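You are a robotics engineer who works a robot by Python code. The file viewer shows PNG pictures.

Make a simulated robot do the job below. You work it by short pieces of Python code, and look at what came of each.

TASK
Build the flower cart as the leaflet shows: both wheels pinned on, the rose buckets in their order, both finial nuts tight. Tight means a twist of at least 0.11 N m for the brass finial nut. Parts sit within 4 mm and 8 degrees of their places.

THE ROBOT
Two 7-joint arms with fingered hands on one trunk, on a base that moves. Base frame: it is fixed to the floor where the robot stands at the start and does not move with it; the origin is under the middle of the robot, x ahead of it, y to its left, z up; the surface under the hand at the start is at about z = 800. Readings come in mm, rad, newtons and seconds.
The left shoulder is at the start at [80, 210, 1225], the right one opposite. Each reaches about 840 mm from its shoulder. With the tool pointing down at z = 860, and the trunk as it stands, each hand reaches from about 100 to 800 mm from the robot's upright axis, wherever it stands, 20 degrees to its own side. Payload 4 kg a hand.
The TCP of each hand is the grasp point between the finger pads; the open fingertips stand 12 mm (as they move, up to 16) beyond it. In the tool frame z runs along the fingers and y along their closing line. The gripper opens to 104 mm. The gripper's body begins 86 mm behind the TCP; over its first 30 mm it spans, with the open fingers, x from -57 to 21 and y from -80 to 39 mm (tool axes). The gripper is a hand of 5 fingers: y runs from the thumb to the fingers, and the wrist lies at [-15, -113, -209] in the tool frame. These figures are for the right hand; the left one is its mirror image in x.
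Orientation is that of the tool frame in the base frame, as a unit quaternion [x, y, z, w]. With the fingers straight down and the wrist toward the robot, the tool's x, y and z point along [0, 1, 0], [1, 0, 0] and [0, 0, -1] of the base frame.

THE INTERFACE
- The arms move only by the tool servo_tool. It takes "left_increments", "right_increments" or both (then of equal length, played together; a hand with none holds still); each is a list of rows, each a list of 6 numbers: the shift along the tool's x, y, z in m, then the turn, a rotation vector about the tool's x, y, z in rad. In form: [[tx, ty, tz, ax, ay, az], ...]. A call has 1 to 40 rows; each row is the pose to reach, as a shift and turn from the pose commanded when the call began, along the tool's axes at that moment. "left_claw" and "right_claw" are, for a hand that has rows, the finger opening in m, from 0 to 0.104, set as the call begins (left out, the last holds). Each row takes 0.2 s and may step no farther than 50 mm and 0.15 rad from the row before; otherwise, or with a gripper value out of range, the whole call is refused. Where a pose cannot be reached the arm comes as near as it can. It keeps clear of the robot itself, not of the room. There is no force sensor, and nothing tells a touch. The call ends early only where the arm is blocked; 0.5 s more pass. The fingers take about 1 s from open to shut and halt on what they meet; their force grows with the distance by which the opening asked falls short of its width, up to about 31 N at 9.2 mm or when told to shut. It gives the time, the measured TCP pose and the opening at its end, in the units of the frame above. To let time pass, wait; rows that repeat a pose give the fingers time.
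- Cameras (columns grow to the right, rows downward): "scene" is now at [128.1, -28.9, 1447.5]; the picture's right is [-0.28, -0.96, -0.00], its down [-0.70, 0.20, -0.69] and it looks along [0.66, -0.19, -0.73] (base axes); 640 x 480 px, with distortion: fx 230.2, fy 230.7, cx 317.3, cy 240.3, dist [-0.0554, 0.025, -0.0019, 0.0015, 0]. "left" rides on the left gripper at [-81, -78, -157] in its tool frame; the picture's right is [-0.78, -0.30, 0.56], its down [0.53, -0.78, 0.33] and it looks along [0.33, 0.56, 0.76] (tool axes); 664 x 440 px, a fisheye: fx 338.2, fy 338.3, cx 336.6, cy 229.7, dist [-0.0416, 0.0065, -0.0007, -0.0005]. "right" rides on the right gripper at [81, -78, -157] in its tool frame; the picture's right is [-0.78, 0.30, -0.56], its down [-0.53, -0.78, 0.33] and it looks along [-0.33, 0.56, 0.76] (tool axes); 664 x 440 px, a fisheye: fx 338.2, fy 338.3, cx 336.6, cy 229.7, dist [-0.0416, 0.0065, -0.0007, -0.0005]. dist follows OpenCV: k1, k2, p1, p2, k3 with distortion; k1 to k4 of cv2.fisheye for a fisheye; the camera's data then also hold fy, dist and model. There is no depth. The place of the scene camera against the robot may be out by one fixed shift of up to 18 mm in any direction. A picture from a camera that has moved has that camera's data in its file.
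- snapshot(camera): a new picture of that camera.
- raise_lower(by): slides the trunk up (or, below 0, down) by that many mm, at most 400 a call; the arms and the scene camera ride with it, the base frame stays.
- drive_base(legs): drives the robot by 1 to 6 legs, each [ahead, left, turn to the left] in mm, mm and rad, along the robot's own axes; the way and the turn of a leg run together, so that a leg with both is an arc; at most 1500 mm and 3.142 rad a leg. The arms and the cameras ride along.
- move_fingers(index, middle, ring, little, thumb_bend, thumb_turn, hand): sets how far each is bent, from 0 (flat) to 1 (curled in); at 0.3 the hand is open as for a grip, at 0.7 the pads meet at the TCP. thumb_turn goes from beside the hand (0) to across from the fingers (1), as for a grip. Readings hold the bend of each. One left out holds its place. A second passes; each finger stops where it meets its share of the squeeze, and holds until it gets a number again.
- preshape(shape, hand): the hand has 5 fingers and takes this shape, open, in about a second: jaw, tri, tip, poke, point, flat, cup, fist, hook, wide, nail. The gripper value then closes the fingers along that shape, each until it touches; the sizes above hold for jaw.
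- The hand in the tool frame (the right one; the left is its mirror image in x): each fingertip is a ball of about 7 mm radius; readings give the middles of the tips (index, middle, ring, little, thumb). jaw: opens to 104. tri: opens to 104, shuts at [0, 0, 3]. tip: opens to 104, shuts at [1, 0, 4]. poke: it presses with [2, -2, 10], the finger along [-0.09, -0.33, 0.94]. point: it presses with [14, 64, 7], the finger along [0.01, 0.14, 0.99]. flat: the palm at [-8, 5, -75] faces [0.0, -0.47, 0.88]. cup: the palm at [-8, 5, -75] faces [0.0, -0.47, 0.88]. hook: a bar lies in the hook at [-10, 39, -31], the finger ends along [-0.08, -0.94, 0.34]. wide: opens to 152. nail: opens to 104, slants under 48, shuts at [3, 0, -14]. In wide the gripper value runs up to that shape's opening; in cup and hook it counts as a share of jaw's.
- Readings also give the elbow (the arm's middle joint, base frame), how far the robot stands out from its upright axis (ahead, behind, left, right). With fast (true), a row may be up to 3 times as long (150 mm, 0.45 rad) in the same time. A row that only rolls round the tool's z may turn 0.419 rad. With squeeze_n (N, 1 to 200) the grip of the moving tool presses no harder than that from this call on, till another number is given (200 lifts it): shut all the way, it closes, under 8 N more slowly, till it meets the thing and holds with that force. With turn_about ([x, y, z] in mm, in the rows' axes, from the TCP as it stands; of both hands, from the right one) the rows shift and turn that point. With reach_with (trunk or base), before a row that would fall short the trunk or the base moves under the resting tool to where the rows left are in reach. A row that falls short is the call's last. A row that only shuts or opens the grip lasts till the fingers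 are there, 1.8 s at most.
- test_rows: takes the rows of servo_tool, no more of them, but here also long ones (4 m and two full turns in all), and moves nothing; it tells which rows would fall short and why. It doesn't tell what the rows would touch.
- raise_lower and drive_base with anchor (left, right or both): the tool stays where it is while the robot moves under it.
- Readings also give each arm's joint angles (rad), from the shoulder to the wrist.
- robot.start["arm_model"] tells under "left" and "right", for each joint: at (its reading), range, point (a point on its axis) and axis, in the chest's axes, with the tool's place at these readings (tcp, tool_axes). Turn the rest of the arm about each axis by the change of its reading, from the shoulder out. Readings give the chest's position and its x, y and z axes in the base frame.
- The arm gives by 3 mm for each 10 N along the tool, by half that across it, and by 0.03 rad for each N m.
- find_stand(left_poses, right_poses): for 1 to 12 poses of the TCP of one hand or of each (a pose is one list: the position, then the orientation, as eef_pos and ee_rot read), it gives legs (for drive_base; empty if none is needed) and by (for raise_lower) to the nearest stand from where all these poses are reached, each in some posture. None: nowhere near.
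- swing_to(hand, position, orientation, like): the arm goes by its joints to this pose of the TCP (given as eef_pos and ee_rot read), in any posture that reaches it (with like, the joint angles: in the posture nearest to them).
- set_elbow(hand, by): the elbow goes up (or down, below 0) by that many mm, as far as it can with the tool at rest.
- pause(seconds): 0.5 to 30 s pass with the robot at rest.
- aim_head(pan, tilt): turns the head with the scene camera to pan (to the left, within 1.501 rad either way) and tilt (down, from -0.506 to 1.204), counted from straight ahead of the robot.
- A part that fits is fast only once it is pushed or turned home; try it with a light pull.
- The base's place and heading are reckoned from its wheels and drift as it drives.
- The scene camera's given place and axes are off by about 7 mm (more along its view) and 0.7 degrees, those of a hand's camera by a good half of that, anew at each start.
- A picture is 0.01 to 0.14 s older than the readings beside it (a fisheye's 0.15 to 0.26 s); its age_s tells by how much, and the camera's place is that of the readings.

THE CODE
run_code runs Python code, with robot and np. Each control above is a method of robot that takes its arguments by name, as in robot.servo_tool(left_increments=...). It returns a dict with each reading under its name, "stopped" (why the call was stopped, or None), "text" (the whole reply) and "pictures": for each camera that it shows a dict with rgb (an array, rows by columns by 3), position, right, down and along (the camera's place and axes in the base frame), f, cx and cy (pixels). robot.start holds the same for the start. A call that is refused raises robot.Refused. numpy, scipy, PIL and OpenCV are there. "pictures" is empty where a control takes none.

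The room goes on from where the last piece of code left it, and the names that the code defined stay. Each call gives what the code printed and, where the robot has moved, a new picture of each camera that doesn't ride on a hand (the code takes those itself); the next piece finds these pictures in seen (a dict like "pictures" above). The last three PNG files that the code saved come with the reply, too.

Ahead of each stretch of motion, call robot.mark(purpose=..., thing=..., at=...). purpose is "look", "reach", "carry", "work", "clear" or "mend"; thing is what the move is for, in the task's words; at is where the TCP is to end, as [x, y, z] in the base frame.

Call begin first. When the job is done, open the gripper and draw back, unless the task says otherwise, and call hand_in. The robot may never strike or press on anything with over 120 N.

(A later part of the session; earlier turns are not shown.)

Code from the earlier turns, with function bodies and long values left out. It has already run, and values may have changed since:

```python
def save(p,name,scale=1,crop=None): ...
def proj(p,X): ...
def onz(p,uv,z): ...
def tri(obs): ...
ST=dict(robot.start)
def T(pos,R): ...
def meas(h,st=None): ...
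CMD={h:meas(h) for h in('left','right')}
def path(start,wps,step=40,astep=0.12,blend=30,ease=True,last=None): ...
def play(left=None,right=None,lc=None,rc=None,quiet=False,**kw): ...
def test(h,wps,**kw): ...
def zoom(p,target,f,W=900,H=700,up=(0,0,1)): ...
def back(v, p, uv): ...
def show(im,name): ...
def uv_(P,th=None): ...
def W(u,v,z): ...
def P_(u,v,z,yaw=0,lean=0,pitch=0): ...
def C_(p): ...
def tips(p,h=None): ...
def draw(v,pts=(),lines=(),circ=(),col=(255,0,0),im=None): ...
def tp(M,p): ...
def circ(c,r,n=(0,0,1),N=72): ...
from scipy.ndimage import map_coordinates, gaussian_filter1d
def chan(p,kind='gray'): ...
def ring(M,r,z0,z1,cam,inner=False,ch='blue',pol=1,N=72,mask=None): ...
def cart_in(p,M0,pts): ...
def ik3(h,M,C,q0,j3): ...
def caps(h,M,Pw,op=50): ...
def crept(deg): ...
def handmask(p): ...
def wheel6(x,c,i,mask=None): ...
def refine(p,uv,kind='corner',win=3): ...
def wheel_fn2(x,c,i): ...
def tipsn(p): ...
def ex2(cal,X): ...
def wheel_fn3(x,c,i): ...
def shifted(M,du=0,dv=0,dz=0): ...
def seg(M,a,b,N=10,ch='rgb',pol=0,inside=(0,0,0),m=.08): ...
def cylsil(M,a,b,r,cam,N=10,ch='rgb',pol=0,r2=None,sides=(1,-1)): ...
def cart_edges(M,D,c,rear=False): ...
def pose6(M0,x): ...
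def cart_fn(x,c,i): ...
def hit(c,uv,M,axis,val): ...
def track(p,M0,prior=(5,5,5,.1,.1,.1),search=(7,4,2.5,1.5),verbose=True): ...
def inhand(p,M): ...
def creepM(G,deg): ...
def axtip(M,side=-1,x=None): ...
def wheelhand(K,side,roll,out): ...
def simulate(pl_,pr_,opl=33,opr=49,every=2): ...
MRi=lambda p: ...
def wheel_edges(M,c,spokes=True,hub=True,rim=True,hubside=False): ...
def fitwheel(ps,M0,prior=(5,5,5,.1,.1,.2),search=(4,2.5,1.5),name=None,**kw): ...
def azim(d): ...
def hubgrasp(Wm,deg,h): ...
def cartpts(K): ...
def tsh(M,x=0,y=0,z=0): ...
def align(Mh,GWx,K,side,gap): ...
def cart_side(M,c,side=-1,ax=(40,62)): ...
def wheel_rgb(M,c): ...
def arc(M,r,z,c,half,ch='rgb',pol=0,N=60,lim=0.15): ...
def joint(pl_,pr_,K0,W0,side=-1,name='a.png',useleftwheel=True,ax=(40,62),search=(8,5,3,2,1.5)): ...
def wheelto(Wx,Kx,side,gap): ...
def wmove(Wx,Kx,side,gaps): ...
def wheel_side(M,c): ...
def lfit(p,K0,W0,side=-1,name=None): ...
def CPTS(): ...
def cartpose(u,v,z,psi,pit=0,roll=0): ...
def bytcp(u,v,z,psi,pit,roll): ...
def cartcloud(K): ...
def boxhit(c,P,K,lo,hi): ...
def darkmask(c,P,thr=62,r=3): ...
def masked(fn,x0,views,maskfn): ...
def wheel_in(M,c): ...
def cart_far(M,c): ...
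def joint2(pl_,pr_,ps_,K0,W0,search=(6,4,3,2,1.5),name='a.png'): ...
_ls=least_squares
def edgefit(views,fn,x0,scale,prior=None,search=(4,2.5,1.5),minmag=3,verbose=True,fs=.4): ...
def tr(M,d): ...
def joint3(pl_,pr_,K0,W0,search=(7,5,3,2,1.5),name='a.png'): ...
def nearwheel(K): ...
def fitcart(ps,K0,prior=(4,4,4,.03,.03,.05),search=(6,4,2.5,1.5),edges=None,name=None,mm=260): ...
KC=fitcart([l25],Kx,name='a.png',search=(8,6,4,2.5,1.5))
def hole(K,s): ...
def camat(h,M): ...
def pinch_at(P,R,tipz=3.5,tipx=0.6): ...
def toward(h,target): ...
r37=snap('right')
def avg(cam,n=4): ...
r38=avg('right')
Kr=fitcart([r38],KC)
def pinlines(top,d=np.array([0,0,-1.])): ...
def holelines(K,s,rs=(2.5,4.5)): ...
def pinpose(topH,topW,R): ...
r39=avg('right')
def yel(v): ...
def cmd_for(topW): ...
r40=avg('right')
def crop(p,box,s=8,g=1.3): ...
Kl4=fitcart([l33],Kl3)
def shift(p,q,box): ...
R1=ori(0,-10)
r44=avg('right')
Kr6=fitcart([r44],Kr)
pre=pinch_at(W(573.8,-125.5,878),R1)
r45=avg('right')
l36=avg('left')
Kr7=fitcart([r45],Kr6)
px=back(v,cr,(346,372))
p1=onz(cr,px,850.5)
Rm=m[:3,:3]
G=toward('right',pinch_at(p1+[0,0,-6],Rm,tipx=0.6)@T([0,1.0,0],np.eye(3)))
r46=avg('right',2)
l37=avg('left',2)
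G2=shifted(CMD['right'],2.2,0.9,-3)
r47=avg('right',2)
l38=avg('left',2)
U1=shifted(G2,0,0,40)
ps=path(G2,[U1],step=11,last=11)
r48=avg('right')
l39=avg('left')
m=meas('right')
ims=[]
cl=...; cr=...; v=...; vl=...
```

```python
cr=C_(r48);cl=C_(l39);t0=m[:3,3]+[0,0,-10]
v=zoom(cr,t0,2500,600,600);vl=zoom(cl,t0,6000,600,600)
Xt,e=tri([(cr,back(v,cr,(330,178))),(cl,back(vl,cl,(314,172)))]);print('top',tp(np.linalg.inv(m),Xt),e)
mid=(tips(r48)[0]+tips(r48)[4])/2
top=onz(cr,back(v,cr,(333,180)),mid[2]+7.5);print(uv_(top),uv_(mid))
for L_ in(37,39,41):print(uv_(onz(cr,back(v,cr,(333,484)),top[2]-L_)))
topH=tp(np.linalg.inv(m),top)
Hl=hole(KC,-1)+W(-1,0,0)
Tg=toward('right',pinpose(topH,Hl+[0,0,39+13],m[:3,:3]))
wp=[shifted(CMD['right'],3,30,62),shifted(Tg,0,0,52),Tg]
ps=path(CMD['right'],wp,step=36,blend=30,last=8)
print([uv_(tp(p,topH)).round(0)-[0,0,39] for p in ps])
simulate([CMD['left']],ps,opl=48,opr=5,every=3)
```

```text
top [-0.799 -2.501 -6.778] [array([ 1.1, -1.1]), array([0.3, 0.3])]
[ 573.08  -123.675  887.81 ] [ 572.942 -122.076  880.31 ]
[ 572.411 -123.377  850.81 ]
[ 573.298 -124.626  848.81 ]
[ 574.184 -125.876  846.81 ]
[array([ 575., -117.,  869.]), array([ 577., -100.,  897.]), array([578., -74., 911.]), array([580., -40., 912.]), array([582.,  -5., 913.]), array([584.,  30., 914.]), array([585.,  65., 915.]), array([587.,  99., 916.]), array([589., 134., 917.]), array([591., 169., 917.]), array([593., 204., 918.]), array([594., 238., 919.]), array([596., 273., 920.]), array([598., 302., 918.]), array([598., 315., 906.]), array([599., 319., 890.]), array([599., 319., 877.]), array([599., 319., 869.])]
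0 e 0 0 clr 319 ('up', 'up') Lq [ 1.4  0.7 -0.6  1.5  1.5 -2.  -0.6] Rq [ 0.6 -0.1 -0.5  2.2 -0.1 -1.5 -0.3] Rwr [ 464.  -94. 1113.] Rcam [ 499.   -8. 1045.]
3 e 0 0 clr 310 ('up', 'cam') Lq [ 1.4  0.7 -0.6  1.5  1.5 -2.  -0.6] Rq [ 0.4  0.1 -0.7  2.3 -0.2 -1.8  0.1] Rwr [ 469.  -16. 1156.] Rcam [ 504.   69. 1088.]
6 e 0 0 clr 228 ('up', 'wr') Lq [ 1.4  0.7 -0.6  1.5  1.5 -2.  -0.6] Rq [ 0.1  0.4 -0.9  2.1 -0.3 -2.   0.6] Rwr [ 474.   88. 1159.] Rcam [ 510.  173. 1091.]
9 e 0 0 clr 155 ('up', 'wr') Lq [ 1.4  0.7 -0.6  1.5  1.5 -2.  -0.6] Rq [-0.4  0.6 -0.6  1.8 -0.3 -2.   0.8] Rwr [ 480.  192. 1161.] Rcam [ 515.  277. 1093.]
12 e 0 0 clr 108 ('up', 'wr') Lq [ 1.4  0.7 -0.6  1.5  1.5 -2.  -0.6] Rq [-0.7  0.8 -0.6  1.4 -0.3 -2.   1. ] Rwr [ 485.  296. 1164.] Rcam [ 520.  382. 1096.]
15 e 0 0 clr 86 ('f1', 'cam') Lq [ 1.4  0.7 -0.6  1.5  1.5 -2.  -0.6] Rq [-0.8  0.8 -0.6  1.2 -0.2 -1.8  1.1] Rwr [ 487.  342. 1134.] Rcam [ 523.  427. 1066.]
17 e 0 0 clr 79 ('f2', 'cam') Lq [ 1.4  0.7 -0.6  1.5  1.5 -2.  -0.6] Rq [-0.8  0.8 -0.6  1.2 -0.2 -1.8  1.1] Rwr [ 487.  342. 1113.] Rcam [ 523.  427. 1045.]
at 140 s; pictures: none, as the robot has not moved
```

```python
wp=[shifted(CMD['right'],3,30,58),shifted(Tg,0,3,46),Tg]
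ps=path(CMD['right'],wp,step=36,blend=24,last=8)
print([uv_(tp(p,topH)).round(0)-[0,0,39] for p in ps][-7:])
t=test('right',ps);print(t)
if t.startswith('every row'):
    robot.mark(purpose='carry',thing='pin for the left wheel',at=list(Tg[:3,3]))
    play(right=ps+[ps[-1]])
    r49=avg('right');l40=avg('left');m=meas('right');cr=C_(r49);cl=C_(l40);top=tp(m,topH)
    Kr8=fitcart([r49],Kr);Kl5=fitcart([l40],Kl4)
    print(uv_(top),uv_(hole(Kr8,-1)),uv_(hole(Kl5,-1)))
    t0=top+[0,0,-32]
    v=zoom(cr,t0,2500,800,800);v['rgb']=np.clip(v['rgb']*1.4,0,255).astype(np.uint8);vl=zoom(cl,t0,4500,800,800);vl['rgb']=np.clip(vl['rgb']*1.4,0,255).astype(np.uint8)
    show(np.hstack([v['rgb'],vl['rgb']]),'b.png');save(r49,'a.png',2)
    show(np.hstack([draw(v,lines=pinlines(top)+holelines(Kr8,-1)),draw(vl,lines=pinlines(top)+holelines(Kl5,-1))]),'c.png')
```

```text
[array([594., 238., 913.]), array([596., 272., 914.]), array([598., 302., 914.]), array([598., 317., 905.]), array([599., 320., 890.]), array([599., 319., 877.]), array([599., 319., 869.])]
every row is in reach
right fingertips at the last pose, as now bent (base frame): [[681.0, 111.0, 900.0], [670.0, 116.0, 964.0], [662.0, 103.0, 974.0], [659.0, 93.0, 980.0], [658.0, 118.0, 901.0]]
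right pos [671.4 115.  904. ] err [ 0.   1.8 -0.2] rot err [ 0.002  0.004 -0.003] grip 9.1 q [-0.756, 0.826, -0.663, 1.199, -0.195, -1.812, 1.114]
n 133 med 0.28 in 0.74
cart axle [595.7 255.3 848.2] x [ 0.005 -1.    -0.   ] y [ 1.     0.005 -0.009]
n 144 med 0.3 in 0.78
cart axle [599.1 253.1 848. ] x [ 0.005 -1.     0.015] y [1.    0.005 0.008]
[598.112 320.732 907.805] [595.423 322.25  853.849] [598.78  320.179 852.624]
at 145 s; pictures: scene, b.png, a.png, c.png
```

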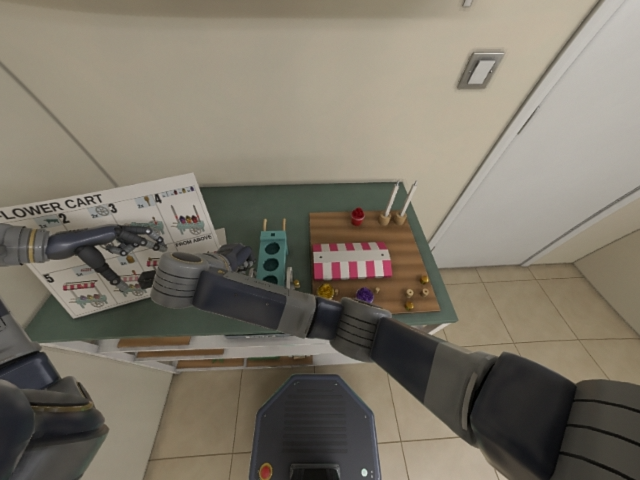

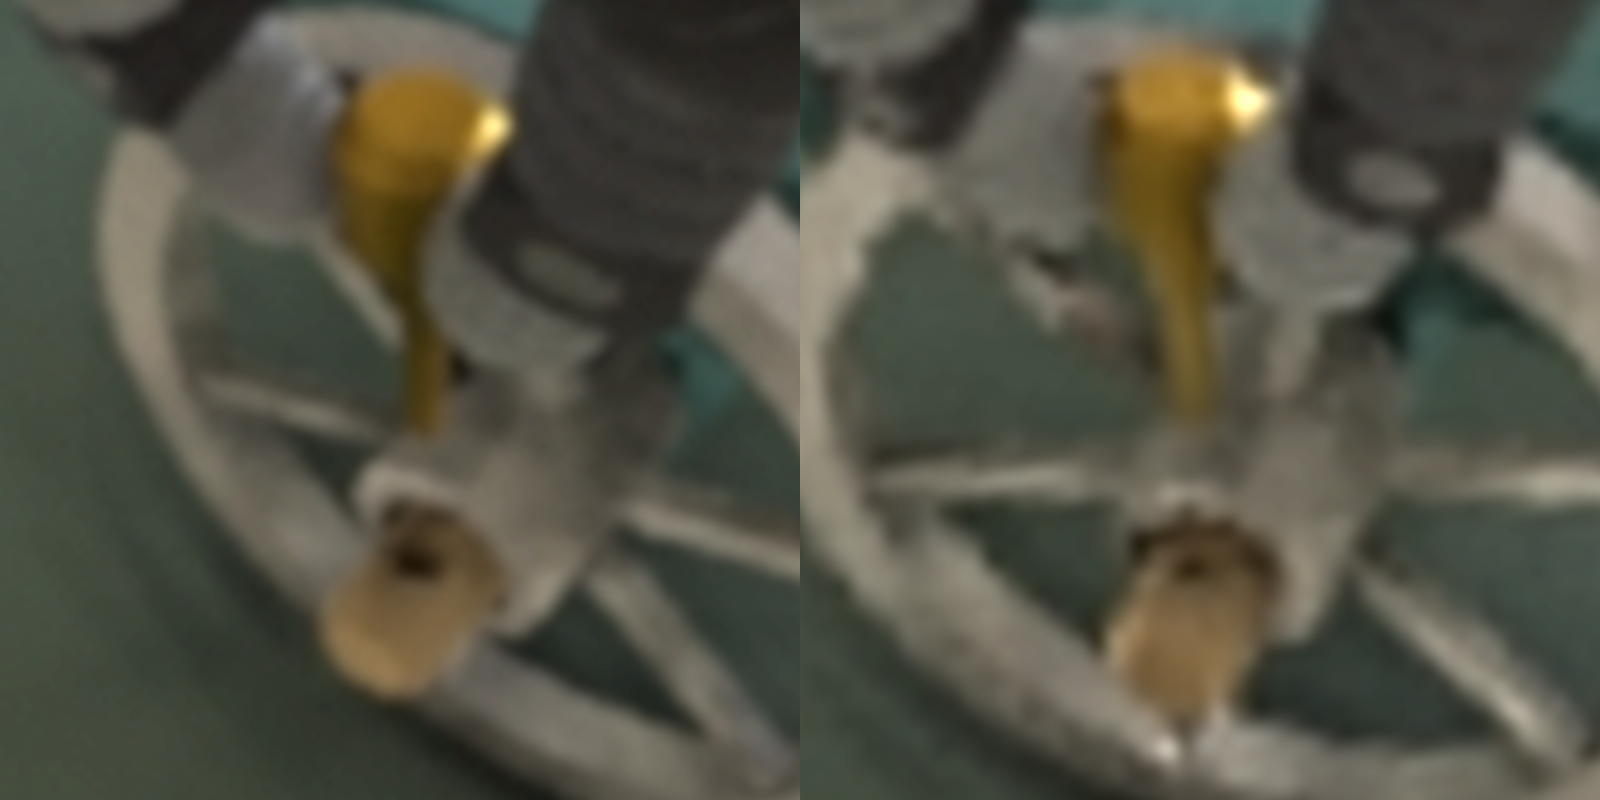

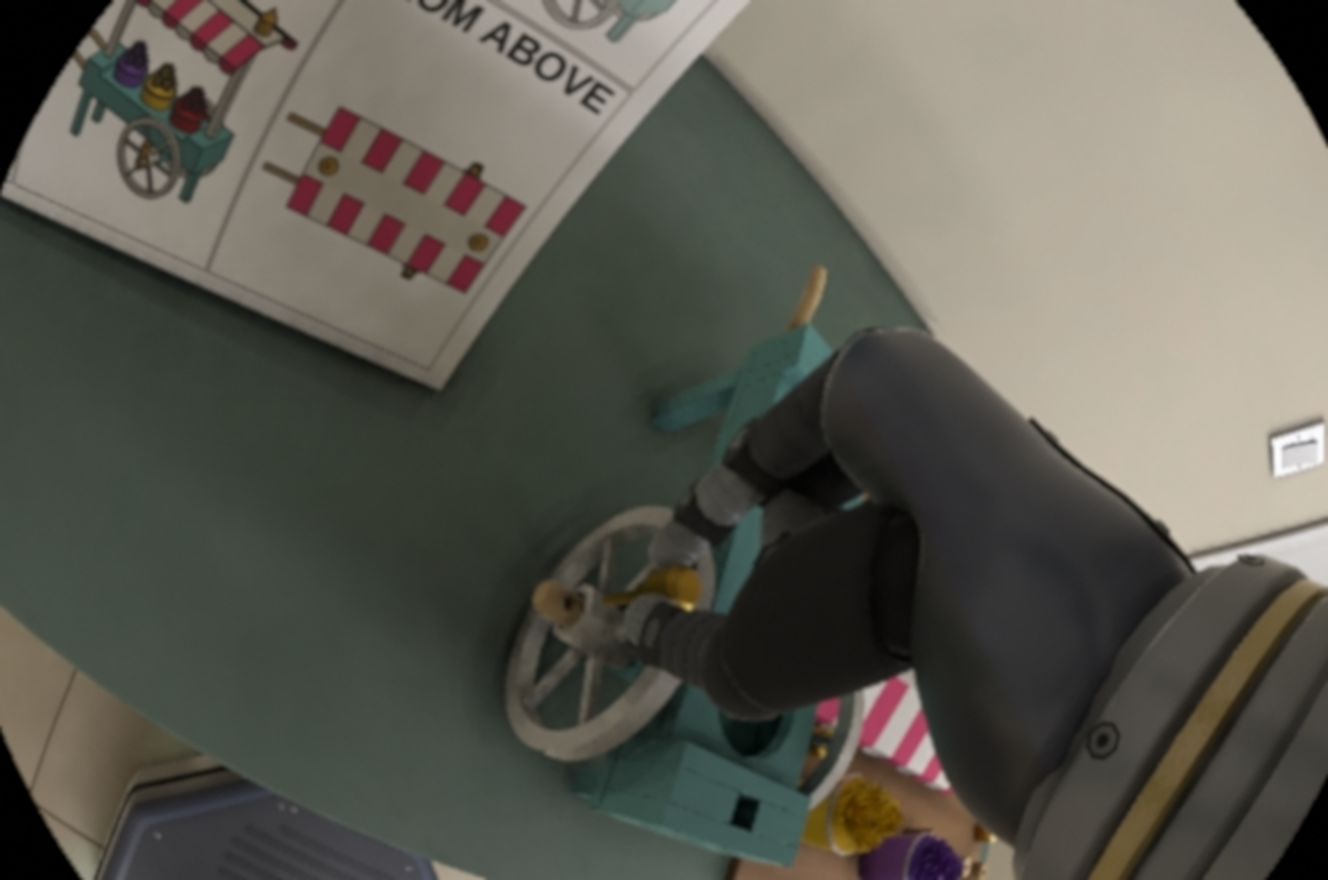

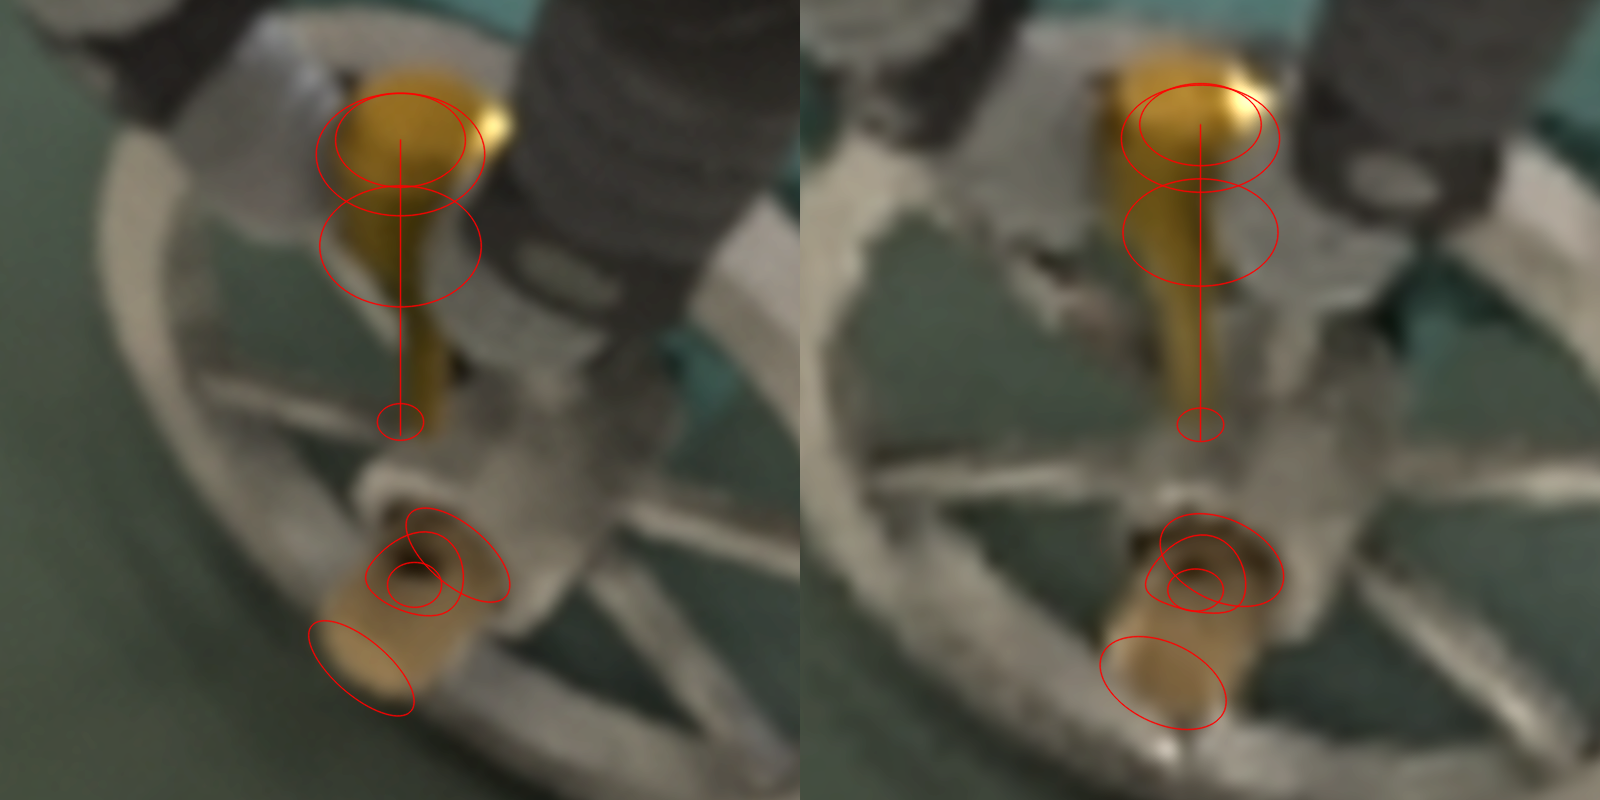

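```python
box2=(275,255,370,335)
show(np.hstack([crop(p,box2) for p in(r48,r49)]),'b.png')
for p in(r48,r49):
    c=C_(p);mm=meas('right',p['st']);print(tp(np.linalg.inv(mm),c['position']),proj(c,tp(mm,topH)),p['st']['right_eef_pos'],p['st']['right_fingertips'][::4])
print(ST['right_eef_pos'],l40['st']['right_eef_pos'])
def pts(vv,c,uvs): return [back(vv,c,q) for q in uvs]
pr_=pts(v,cr,[(420,118),(427,435),(413,556),(372,655)]);pl_=pts(vl,cl,[(380,92),(393,428),(392,562),(360,672)])
for a,b in zip(pr_,pl_):
    X,e=tri([(cr,a),(cl,b)]);print(uv_(X).round(1),e)
print(uv_(cr['position']),uv_(cl['position']))
```

```text
[  79.982  -79.496 -156.281] [341.645 292.024] [506.6, -298.5, 884.0] [[1.5, 10.3, 4.5], [0.2, -14.7, 2.7]]
[  79.059  -80.322 -156.108] [340.238 290.912] [671.4, 115.0, 904.0] [[1.5, 10.3, 4.5], [0.2, -14.7, 2.7]]
[671.4, 115.0, 904.0] [671.4, 115.0, 904.0]
[602.7 312.  901.3] [array([ 1.4, -0.6]), array([0.2, 0.8])]
[600.3 314.5 864.1] [array([ 1.4, -1. ]), array([0.5, 0.8])]
[598.4 319.4 852.2] [array([ 1.4, -1.2]), array([0.6, 0.9])]
[598.6 326.2 844.2] [array([ 1.7, -1.6]), array([0.9, 1.1])]
[ 520.738  427.311 1044.374] [ 505.239  572.676 1152.819]
at 145 s; pictures: b.png
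```

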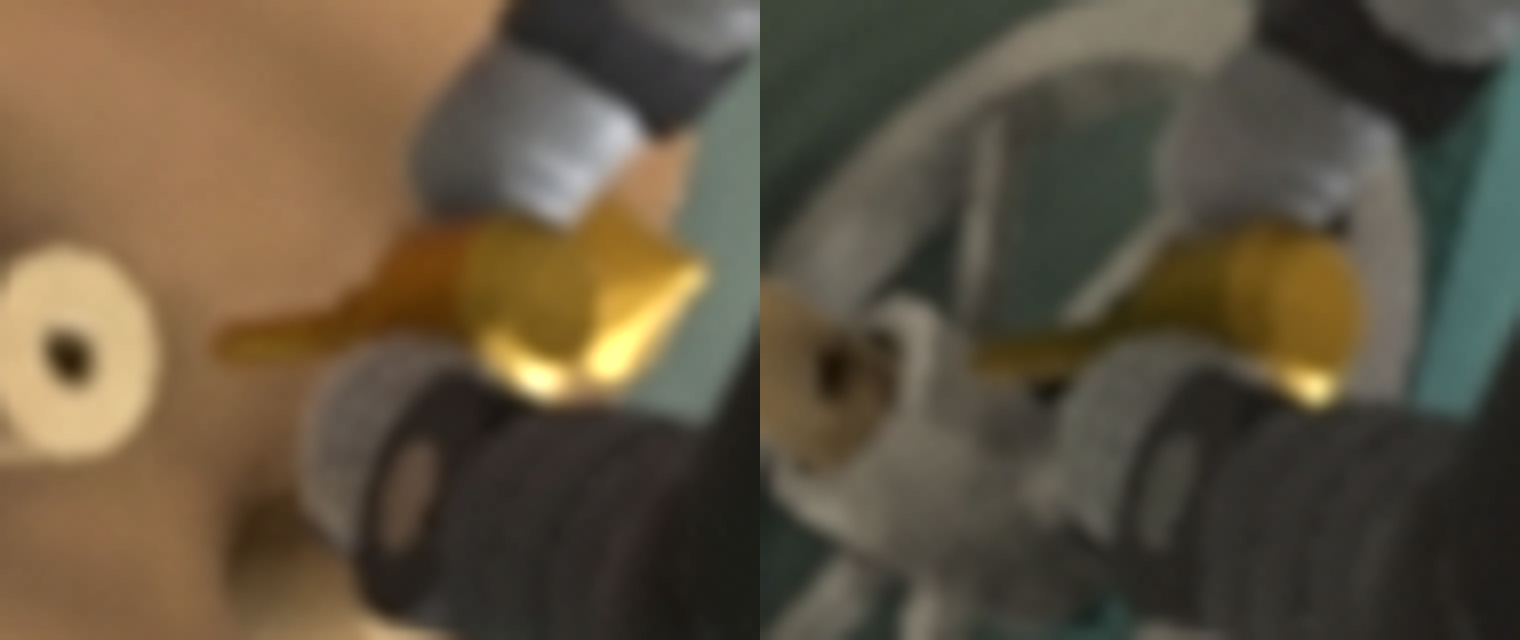

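```python
A=shifted(CMD['right'],-1.3,3.2,-10.5)
robot.mark(purpose='carry',thing='pin for the left wheel',at=list(A[:3,3]))
ps=path(CMD['right'],[A],step=4,ease=False);play(right=ps+[ps[-1]])
r50=avg('right');l41=avg('left');m=meas('right');cr=C_(r50);cl=C_(l41);top=tp(m,topH)
t0=top+[0,0,-32]
v=zoom(cr,t0,2500,800,800);v['rgb']=np.clip(v['rgb']*1.4,0,255).astype(np.uint8);vl=zoom(cl,t0,4500,800,800);vl['rgb']=np.clip(vl['rgb']*1.4,0,255).astype(np.uint8)
show(np.hstack([v['rgb'],vl['rgb']]),'b.png')
```

```text
right pos [670.9 118.3 893.1] err [-0.3  1.7 -0.6] rot err [ 0.002  0.004 -0.003] grip 7.9 q [-0.768, 0.819, -0.665, 1.171, -0.199, -1.787, 1.131]
at 146 s; pictures: scene, b.png
```

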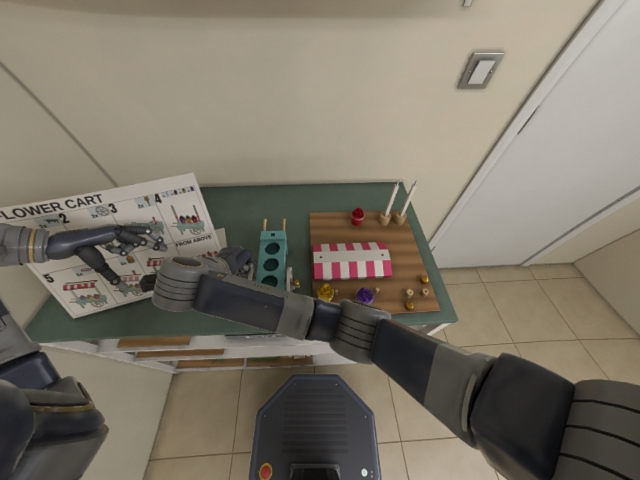

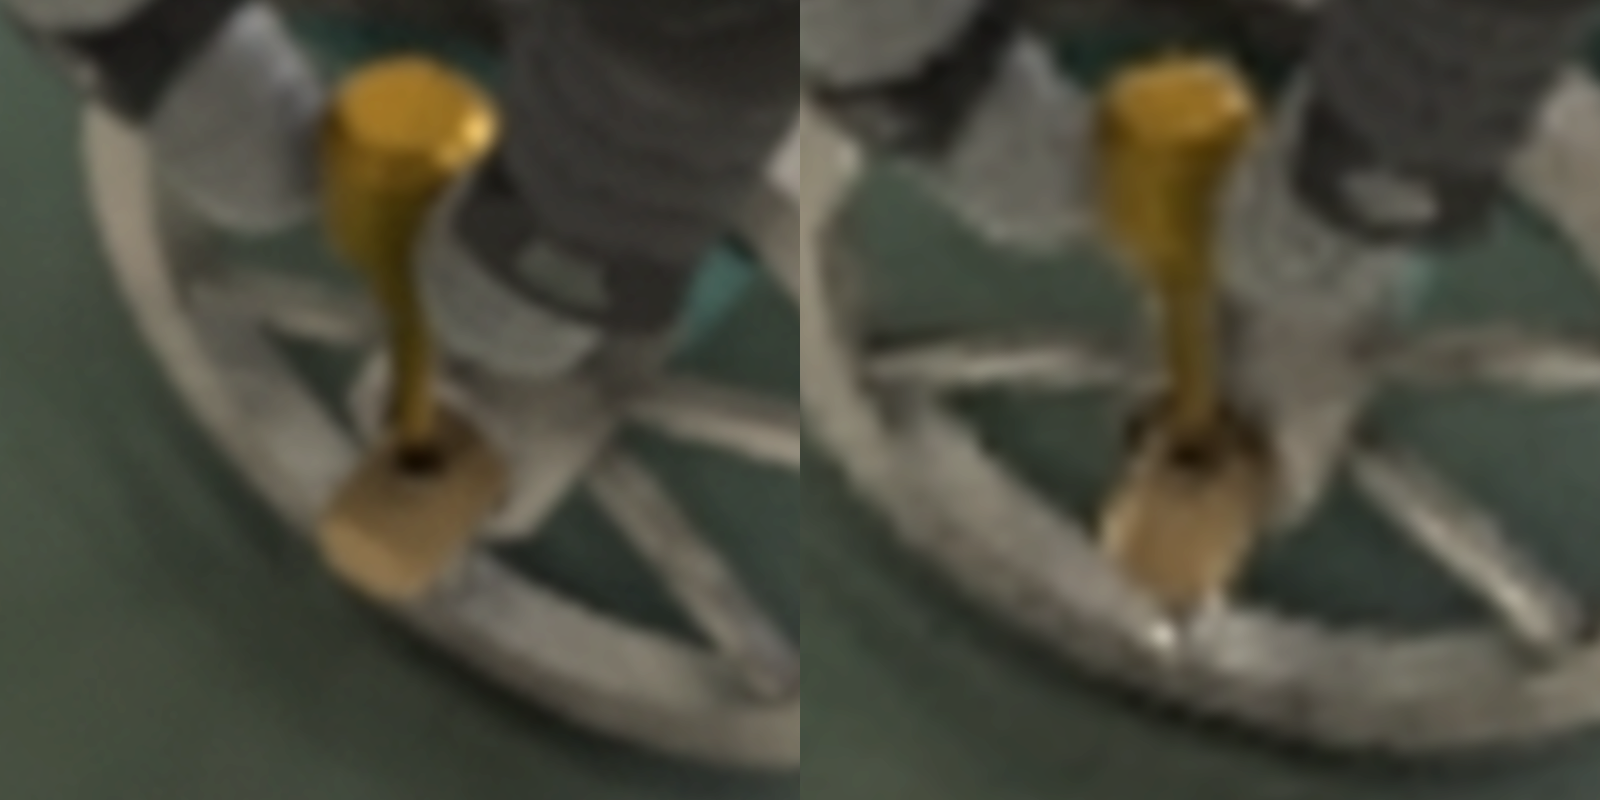

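```python
A=shifted(CMD['right'],0,0,-22)
robot.mark(purpose='work',thing='pin for the left wheel',at=list(A[:3,3]))
ps=path(CMD['right'],[A],step=3.2,ease=False);play(right=ps+[ps[-1]])
r51=avg('right');l42=avg('left');m=meas('right');cr=C_(r51);cl=C_(l42);top=tp(m,topH)
t0=top+[0,0,-20]
v=zoom(cr,t0,2500,800,800);v['rgb']=np.clip(v['rgb']*1.4,0,255).astype(np.uint8);vl=zoom(cl,t0,4500,800,800);vl['rgb']=np.clip(vl['rgb']*1.4,0,255).astype(np.uint8)
show(np.hstack([v['rgb'],vl['rgb']]),'b.png');show(np.hstack([crop(p,box2) for p in(r50,r51)]),'c.png');print(uv_(top))
```

```text
right pos [671.8 118.  871.8] err [0.6 1.4 0.1] rot err [ 0.002  0.004 -0.003] grip 7.8 q [-0.771, 0.787, -0.67, 1.138, -0.211, -1.735, 1.157]
[597.539 323.704 875.605]
at 148 s; pictures: scene, b.png, c.png
```

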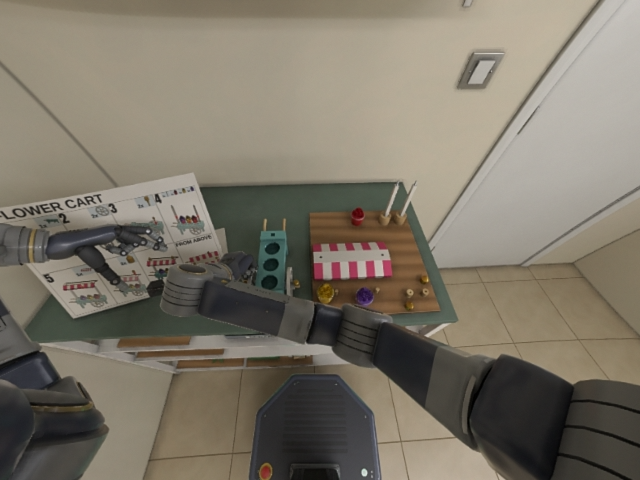

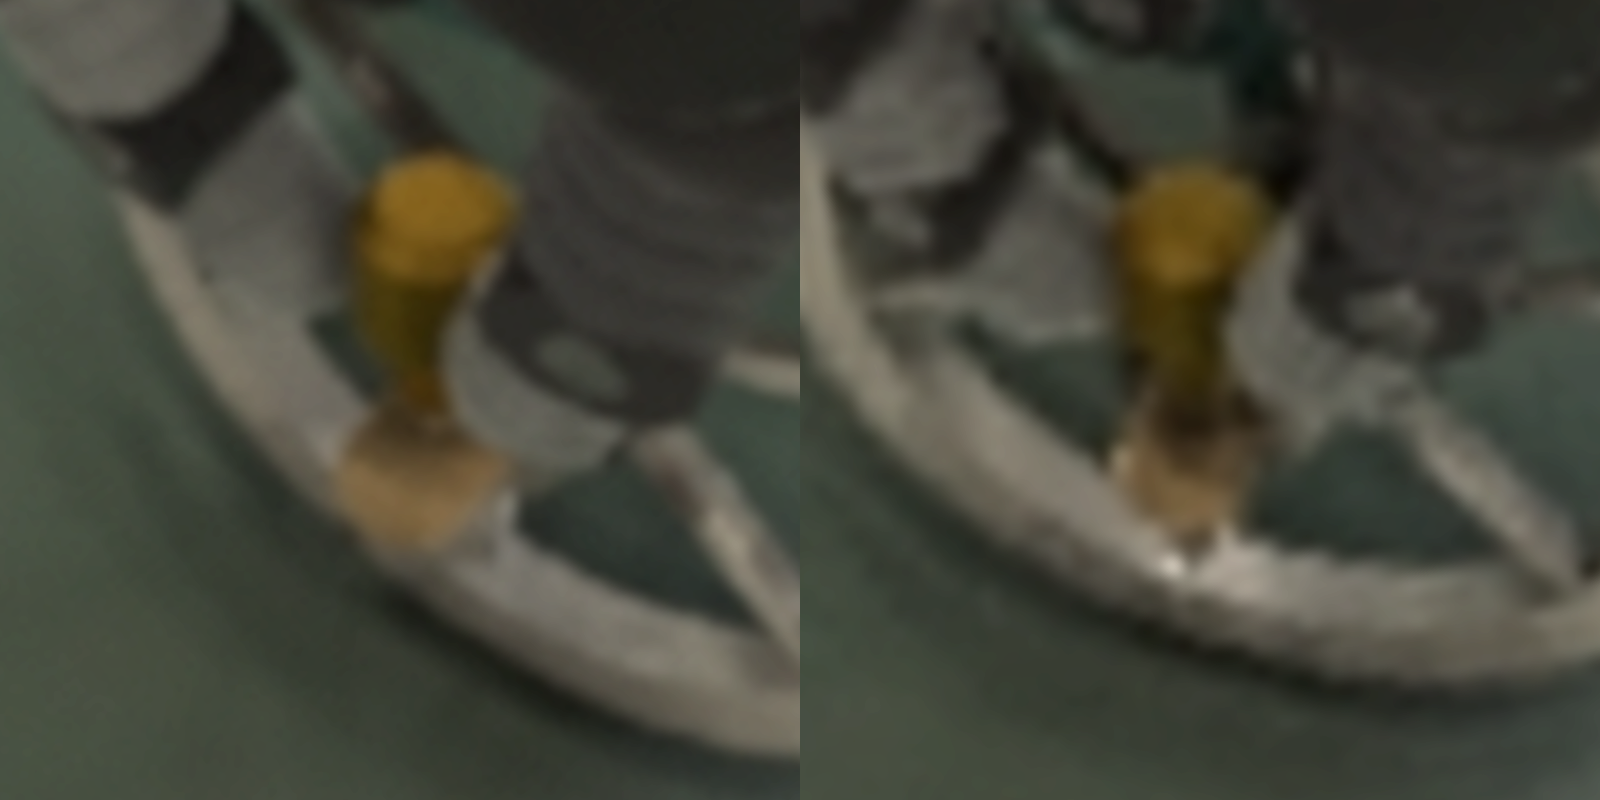

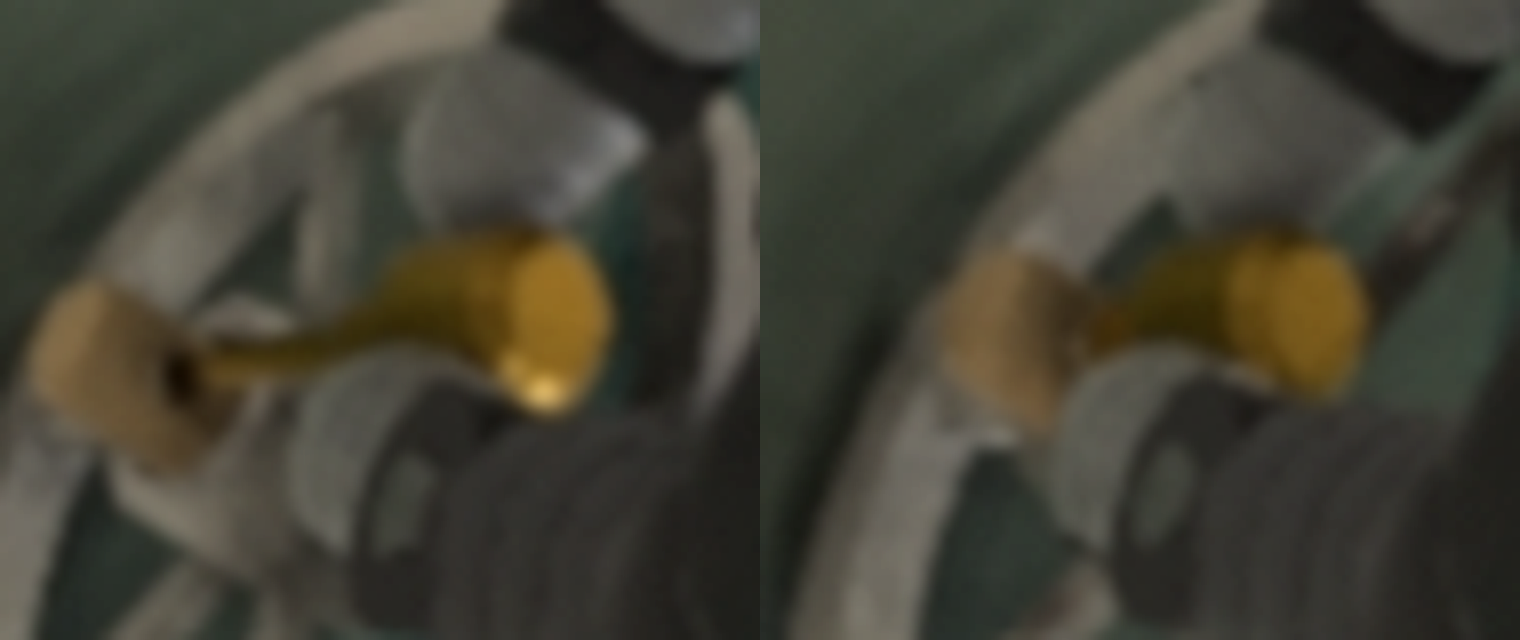

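```python
A=shifted(CMD['right'],0,0,-3.2)
robot.mark(purpose='work',thing='pin for the left wheel',at=list(A[:3,3]))
ps=path(CMD['right'],[A],step=1.7,ease=False);play(right=ps+[ps[-1]])
r52=avg('right');l43=avg('left');m=meas('right')
vl2=zoom(C_(l43),t0,4500,800,800);vl2['rgb']=np.clip(vl2['rgb']*1.4,0,255).astype(np.uint8)
show(np.hstack([vl['rgb'],vl2['rgb']]),'b.png');show(np.hstack([crop(p,box2) for p in(r51,r52)]),'c.png')
```

```text
right pos [671.3 118.1 867.3] err [ 0.1  1.5 -1.2] rot err [ 0.002  0.004 -0.003] grip 7.8 q [-0.771, 0.785, -0.67, 1.131, -0.211, -1.726, 1.161]
at 148 s; pictures: scene, b.png, c.png
```

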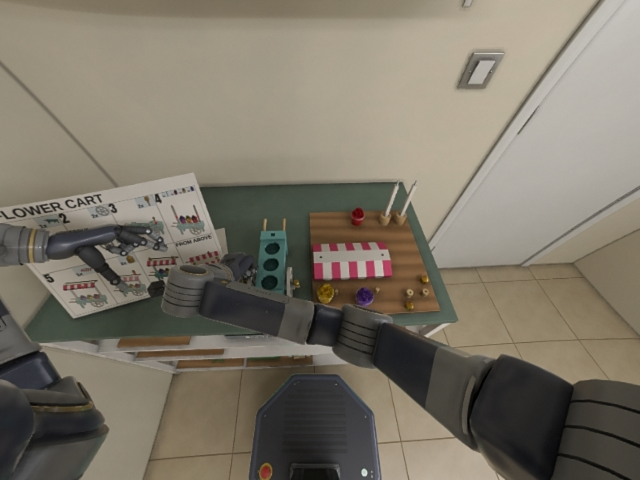

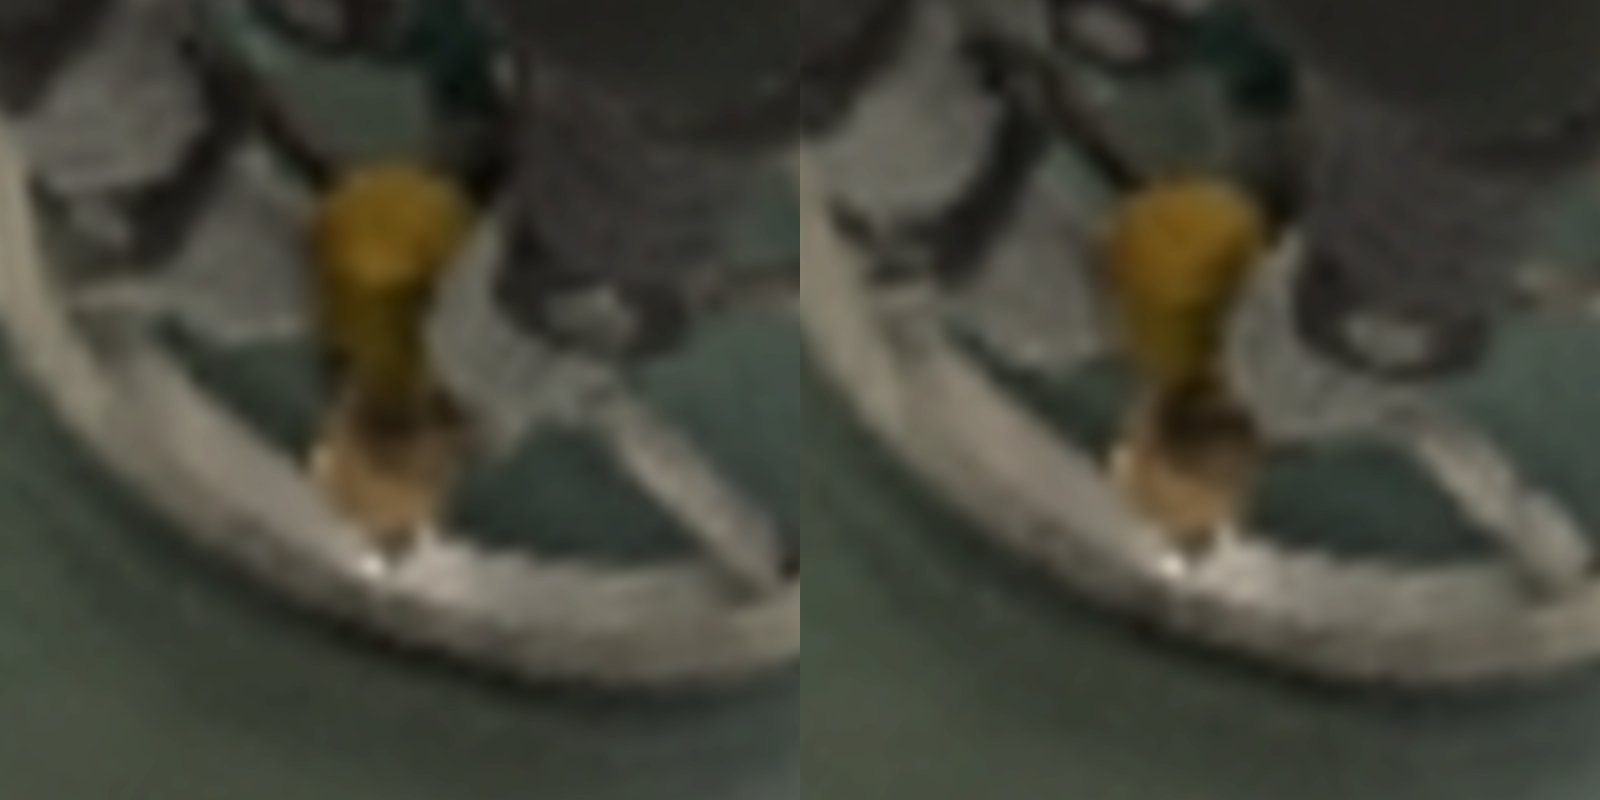

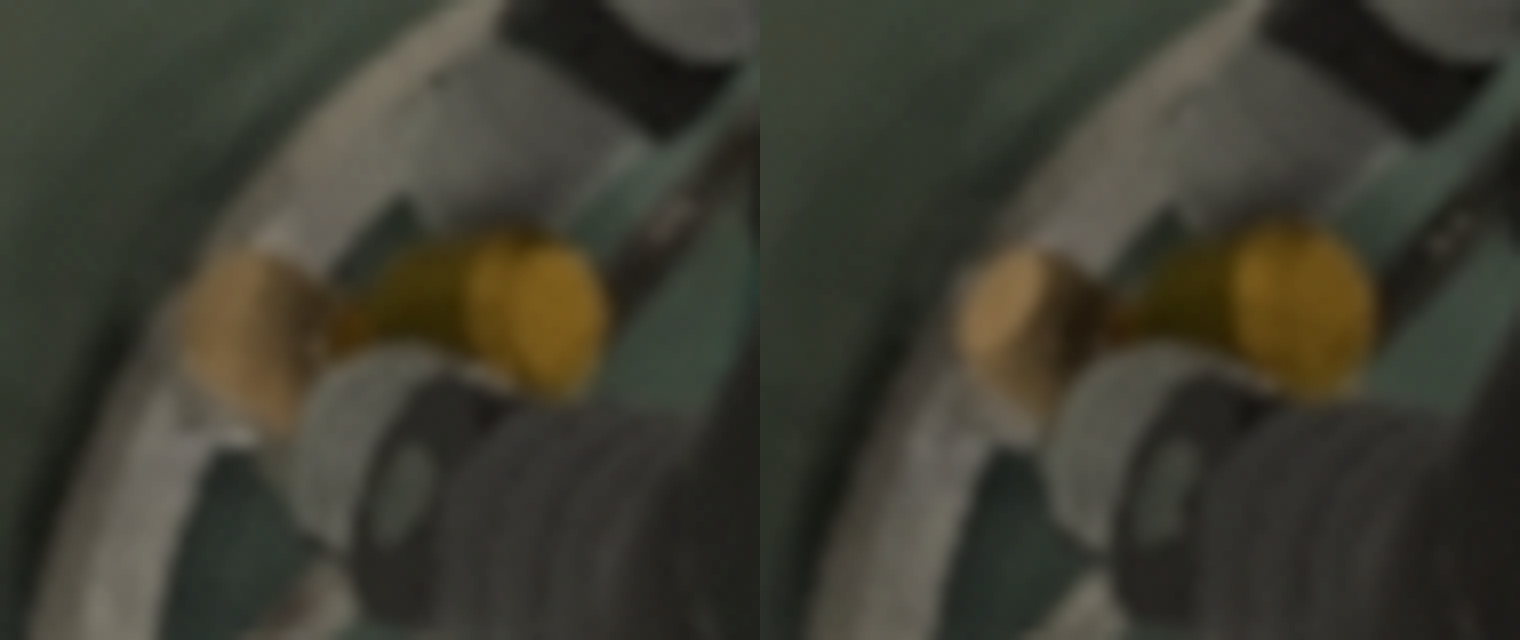

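```python
BK=dict(yellow=W(570,112,850),purple=W(555,0,850),red=W(850,-15,850))
def bl_(P,R=22.5,rb=15,zb=810): return [circ(P,R),circ([P[0],P[1],zb],rb),[[P[0],P[1],zb],P+[0,0,38]]]
rows=[]
for k,P in BK.items():
    ims=[]
    for p in(r37,r44,r45,r38,l39):
        c=C_(p);d=np.linalg.norm(P-c['position']);v=zoom(c,P,d*3.4,360,380);v['rgb']=np.clip(v['rgb']*1.3,0,255).astype(np.uint8);ims.append(draw(v,lines=bl_(P),col=(0,255,255)))
    rows.append(np.hstack(ims))
show(np.vstack(rows),'a.png')
```

```text
at 148 s; pictures: a.png
```

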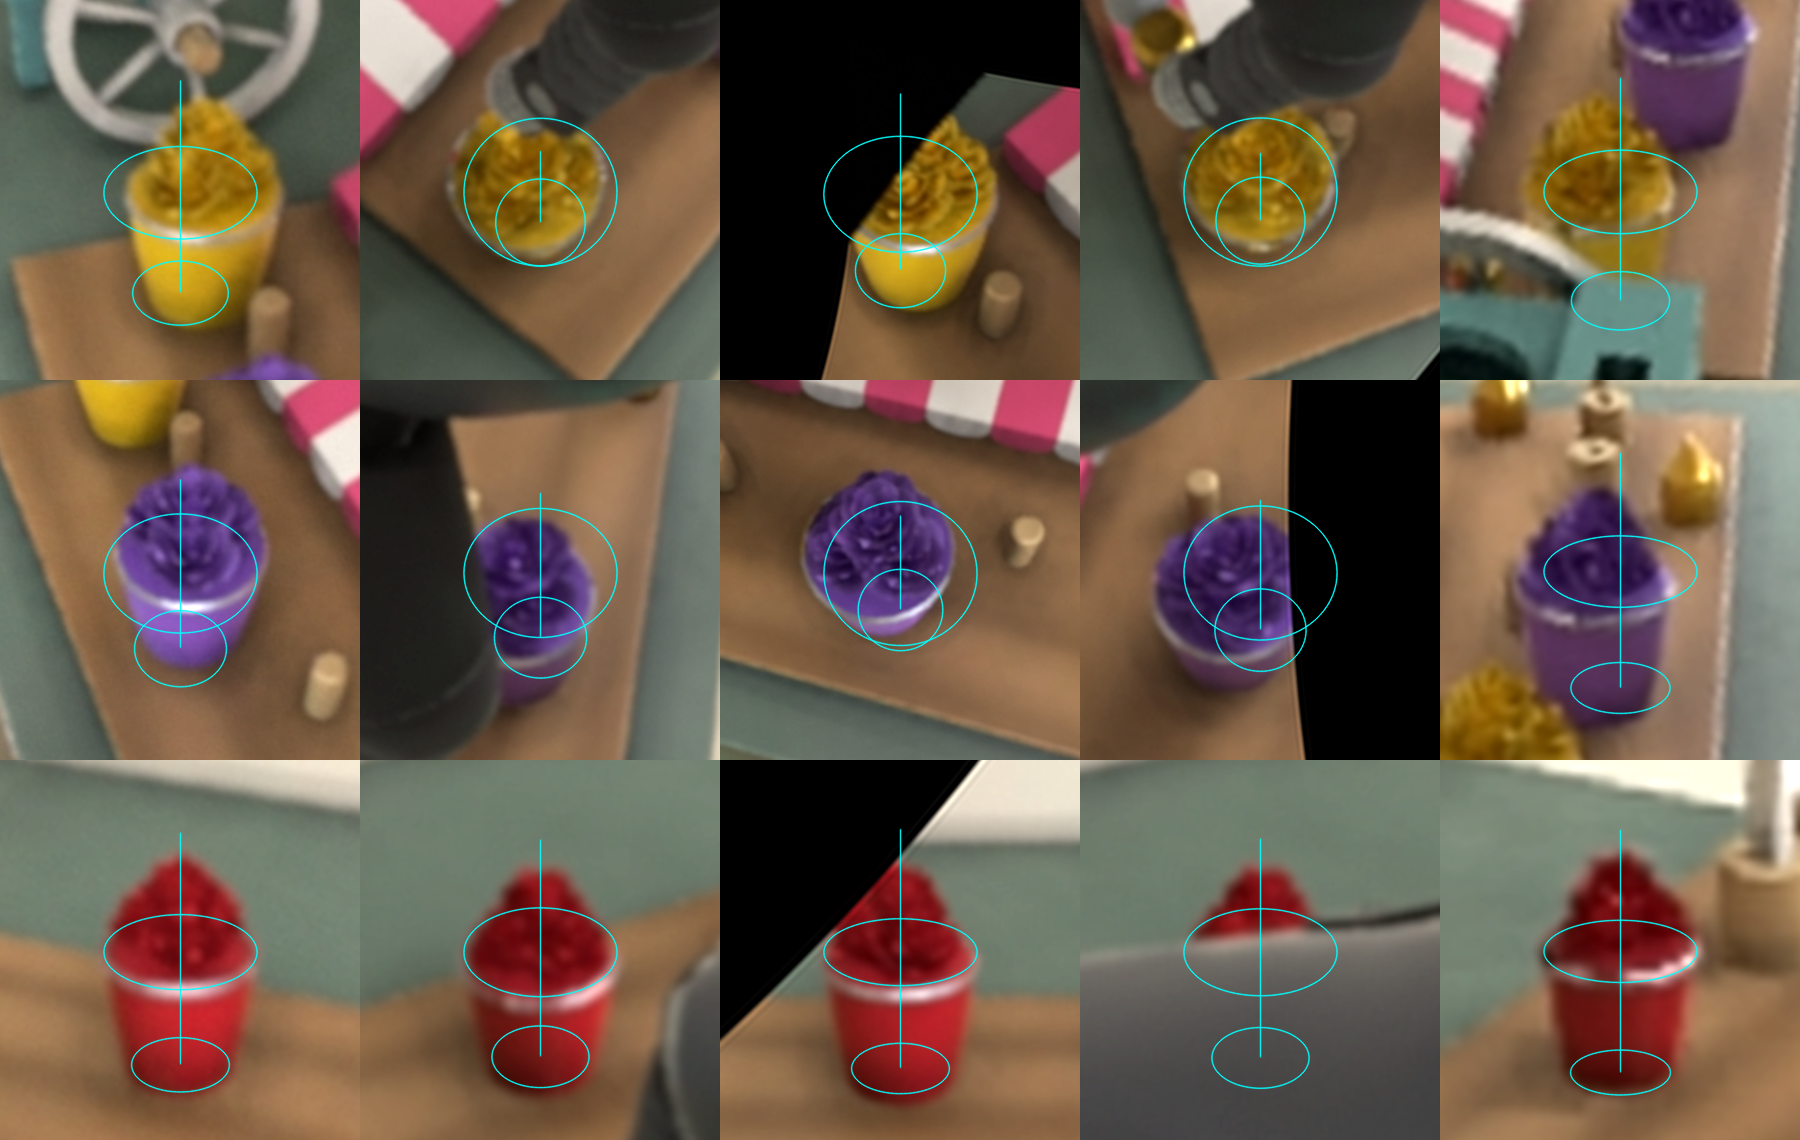

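```python
_chan0=chan
def chan(p,kind='gray'):
    a=p['rgb'].astype(float)
    if kind=='sat': return (a.max(2)-a.min(2))/(a.max(2)+10)*200
    return _chan0(p,kind)
def bucket_edges(P,R,rt,rb,H,c,bottom=True):
    M=T(P,np.eye(3));cl_=c['position']-P;az=np.arctan2(cl_[1],cl_[0])
    near=lambda w:(lambda t:np.cos(t-az)>w)
    E=cylsil(M,[0,0,-5],[0,0,-H+4],rt-(rt-rb)*5/H,c,10,'rgb',0,r2=rb+(rt-rb)*4/H)
    if bottom:E.append(ring(M,rb,-H,-H,c,ch='rgb',pol=0,N=40,mask=near(.3)))
    return E
def ridge(c,P,R,N=36,w=-0.15,s=5):
    # centre line of the silver rim: least saturated place along the normal
    cl_=c['position']-P;az=np.arctan2(cl_[1],cl_[0]);t=az+np.linspace(-1,1,N)*np.arccos(w)
    X=P+R*np.c_[np.cos(t),np.sin(t),0*t];a=proj(c,X);tt=proj(c,P+R*np.c_[np.cos(t+.01),np.sin(t+.01),0*t])-a;tt/=np.linalg.norm(tt,axis=1,keepdims=True);n=np.c_[-tt[:,1],tt[:,0]]
    g=np.arange(-s,s+.01,.25);xy=a[:,None]+g[None,:,None]*n[:,None];im=chan(c,'min')
    pr=gaussian_filter1d(map_coordinates(im,[xy[...,1],xy[...,0]],order=1),2,axis=1,mode='nearest');k=pr.argmax(1)
    ok=(k>1)&(k<len(g)-2)&(pr.max(1)-np.maximum(pr[:,0],pr[:,-1])>4)
    return t[ok],(a+g[k][:,None]*n)[ok],n[ok]
def fitrim(ps,P0,R0=22,fixz=None,fixR=None,ss=(5,4,3)):
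    x=np.r_[P0,R0];cs=[C_(p) for p in ps]
    for s in ss:
        D=[ridge(c,x[:3],x[3],s=s) for c in cs]
        def res(y):
            r=[((proj(c,y[:3]+y[3]*np.c_[np.cos(t),np.sin(t),0*t]).reshape(-1,2)-q)*n).sum(1) for c,(t,q,n) in zip(cs,D) if len(t)]
            return np.r_[np.concatenate(r),(y[2]-fixz)*30 if fixz else 0,(y[3]-fixR)*30 if fixR else 0]
        sol=_ls(res,x,loss='soft_l1',f_scale=.5);x=sol.x
    print(uv_(x[:3]).round(1),x[3].round(1),[len(d[0]) for d in D],np.median(abs(sol.fun)).round(2));return x
BK=dict(yellow=W(576,109,848),purple=W(560,7,848),red=W(850,-15,848))
VS=dict(yellow=(r37,r44,r45,r38,r39,l39),purple=(r37,r44,r45,r38,l39),red=(r37,r44,r45,r39,r40,l39))
rows=[]
for k in BK:
    x=fitrim(VS[k],BK[k]);BK[k]=x[:3];ims=[]
    for p in(r37,r44,r45,r38,l39):
        P=BK[k];c=C_(p);d=np.linalg.norm(P-c['position']);v=zoom(c,P,d*3.4,360,380);v['rgb']=np.clip(v['rgb']*1.3,0,255).astype(np.uint8);ims.append(draw(v,lines=bl_(P,x[3],16),col=(0,255,255)))
    rows.append(np.hstack(ims))
show(np.vstack(rows),'a.png')
```

```text
[576.3 110.8 849. ] 22.8 [33, 36, 27, 35, 11, 23] 0.49
[560.9   8.3 848.9] 22.8 [36, 20, 35, 27, 30] 0.48
[850.6 -14.5 849. ] 23.9 [28, 32, 28, 26, 25, 26] 0.5
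at 148 s; pictures: a.png
```

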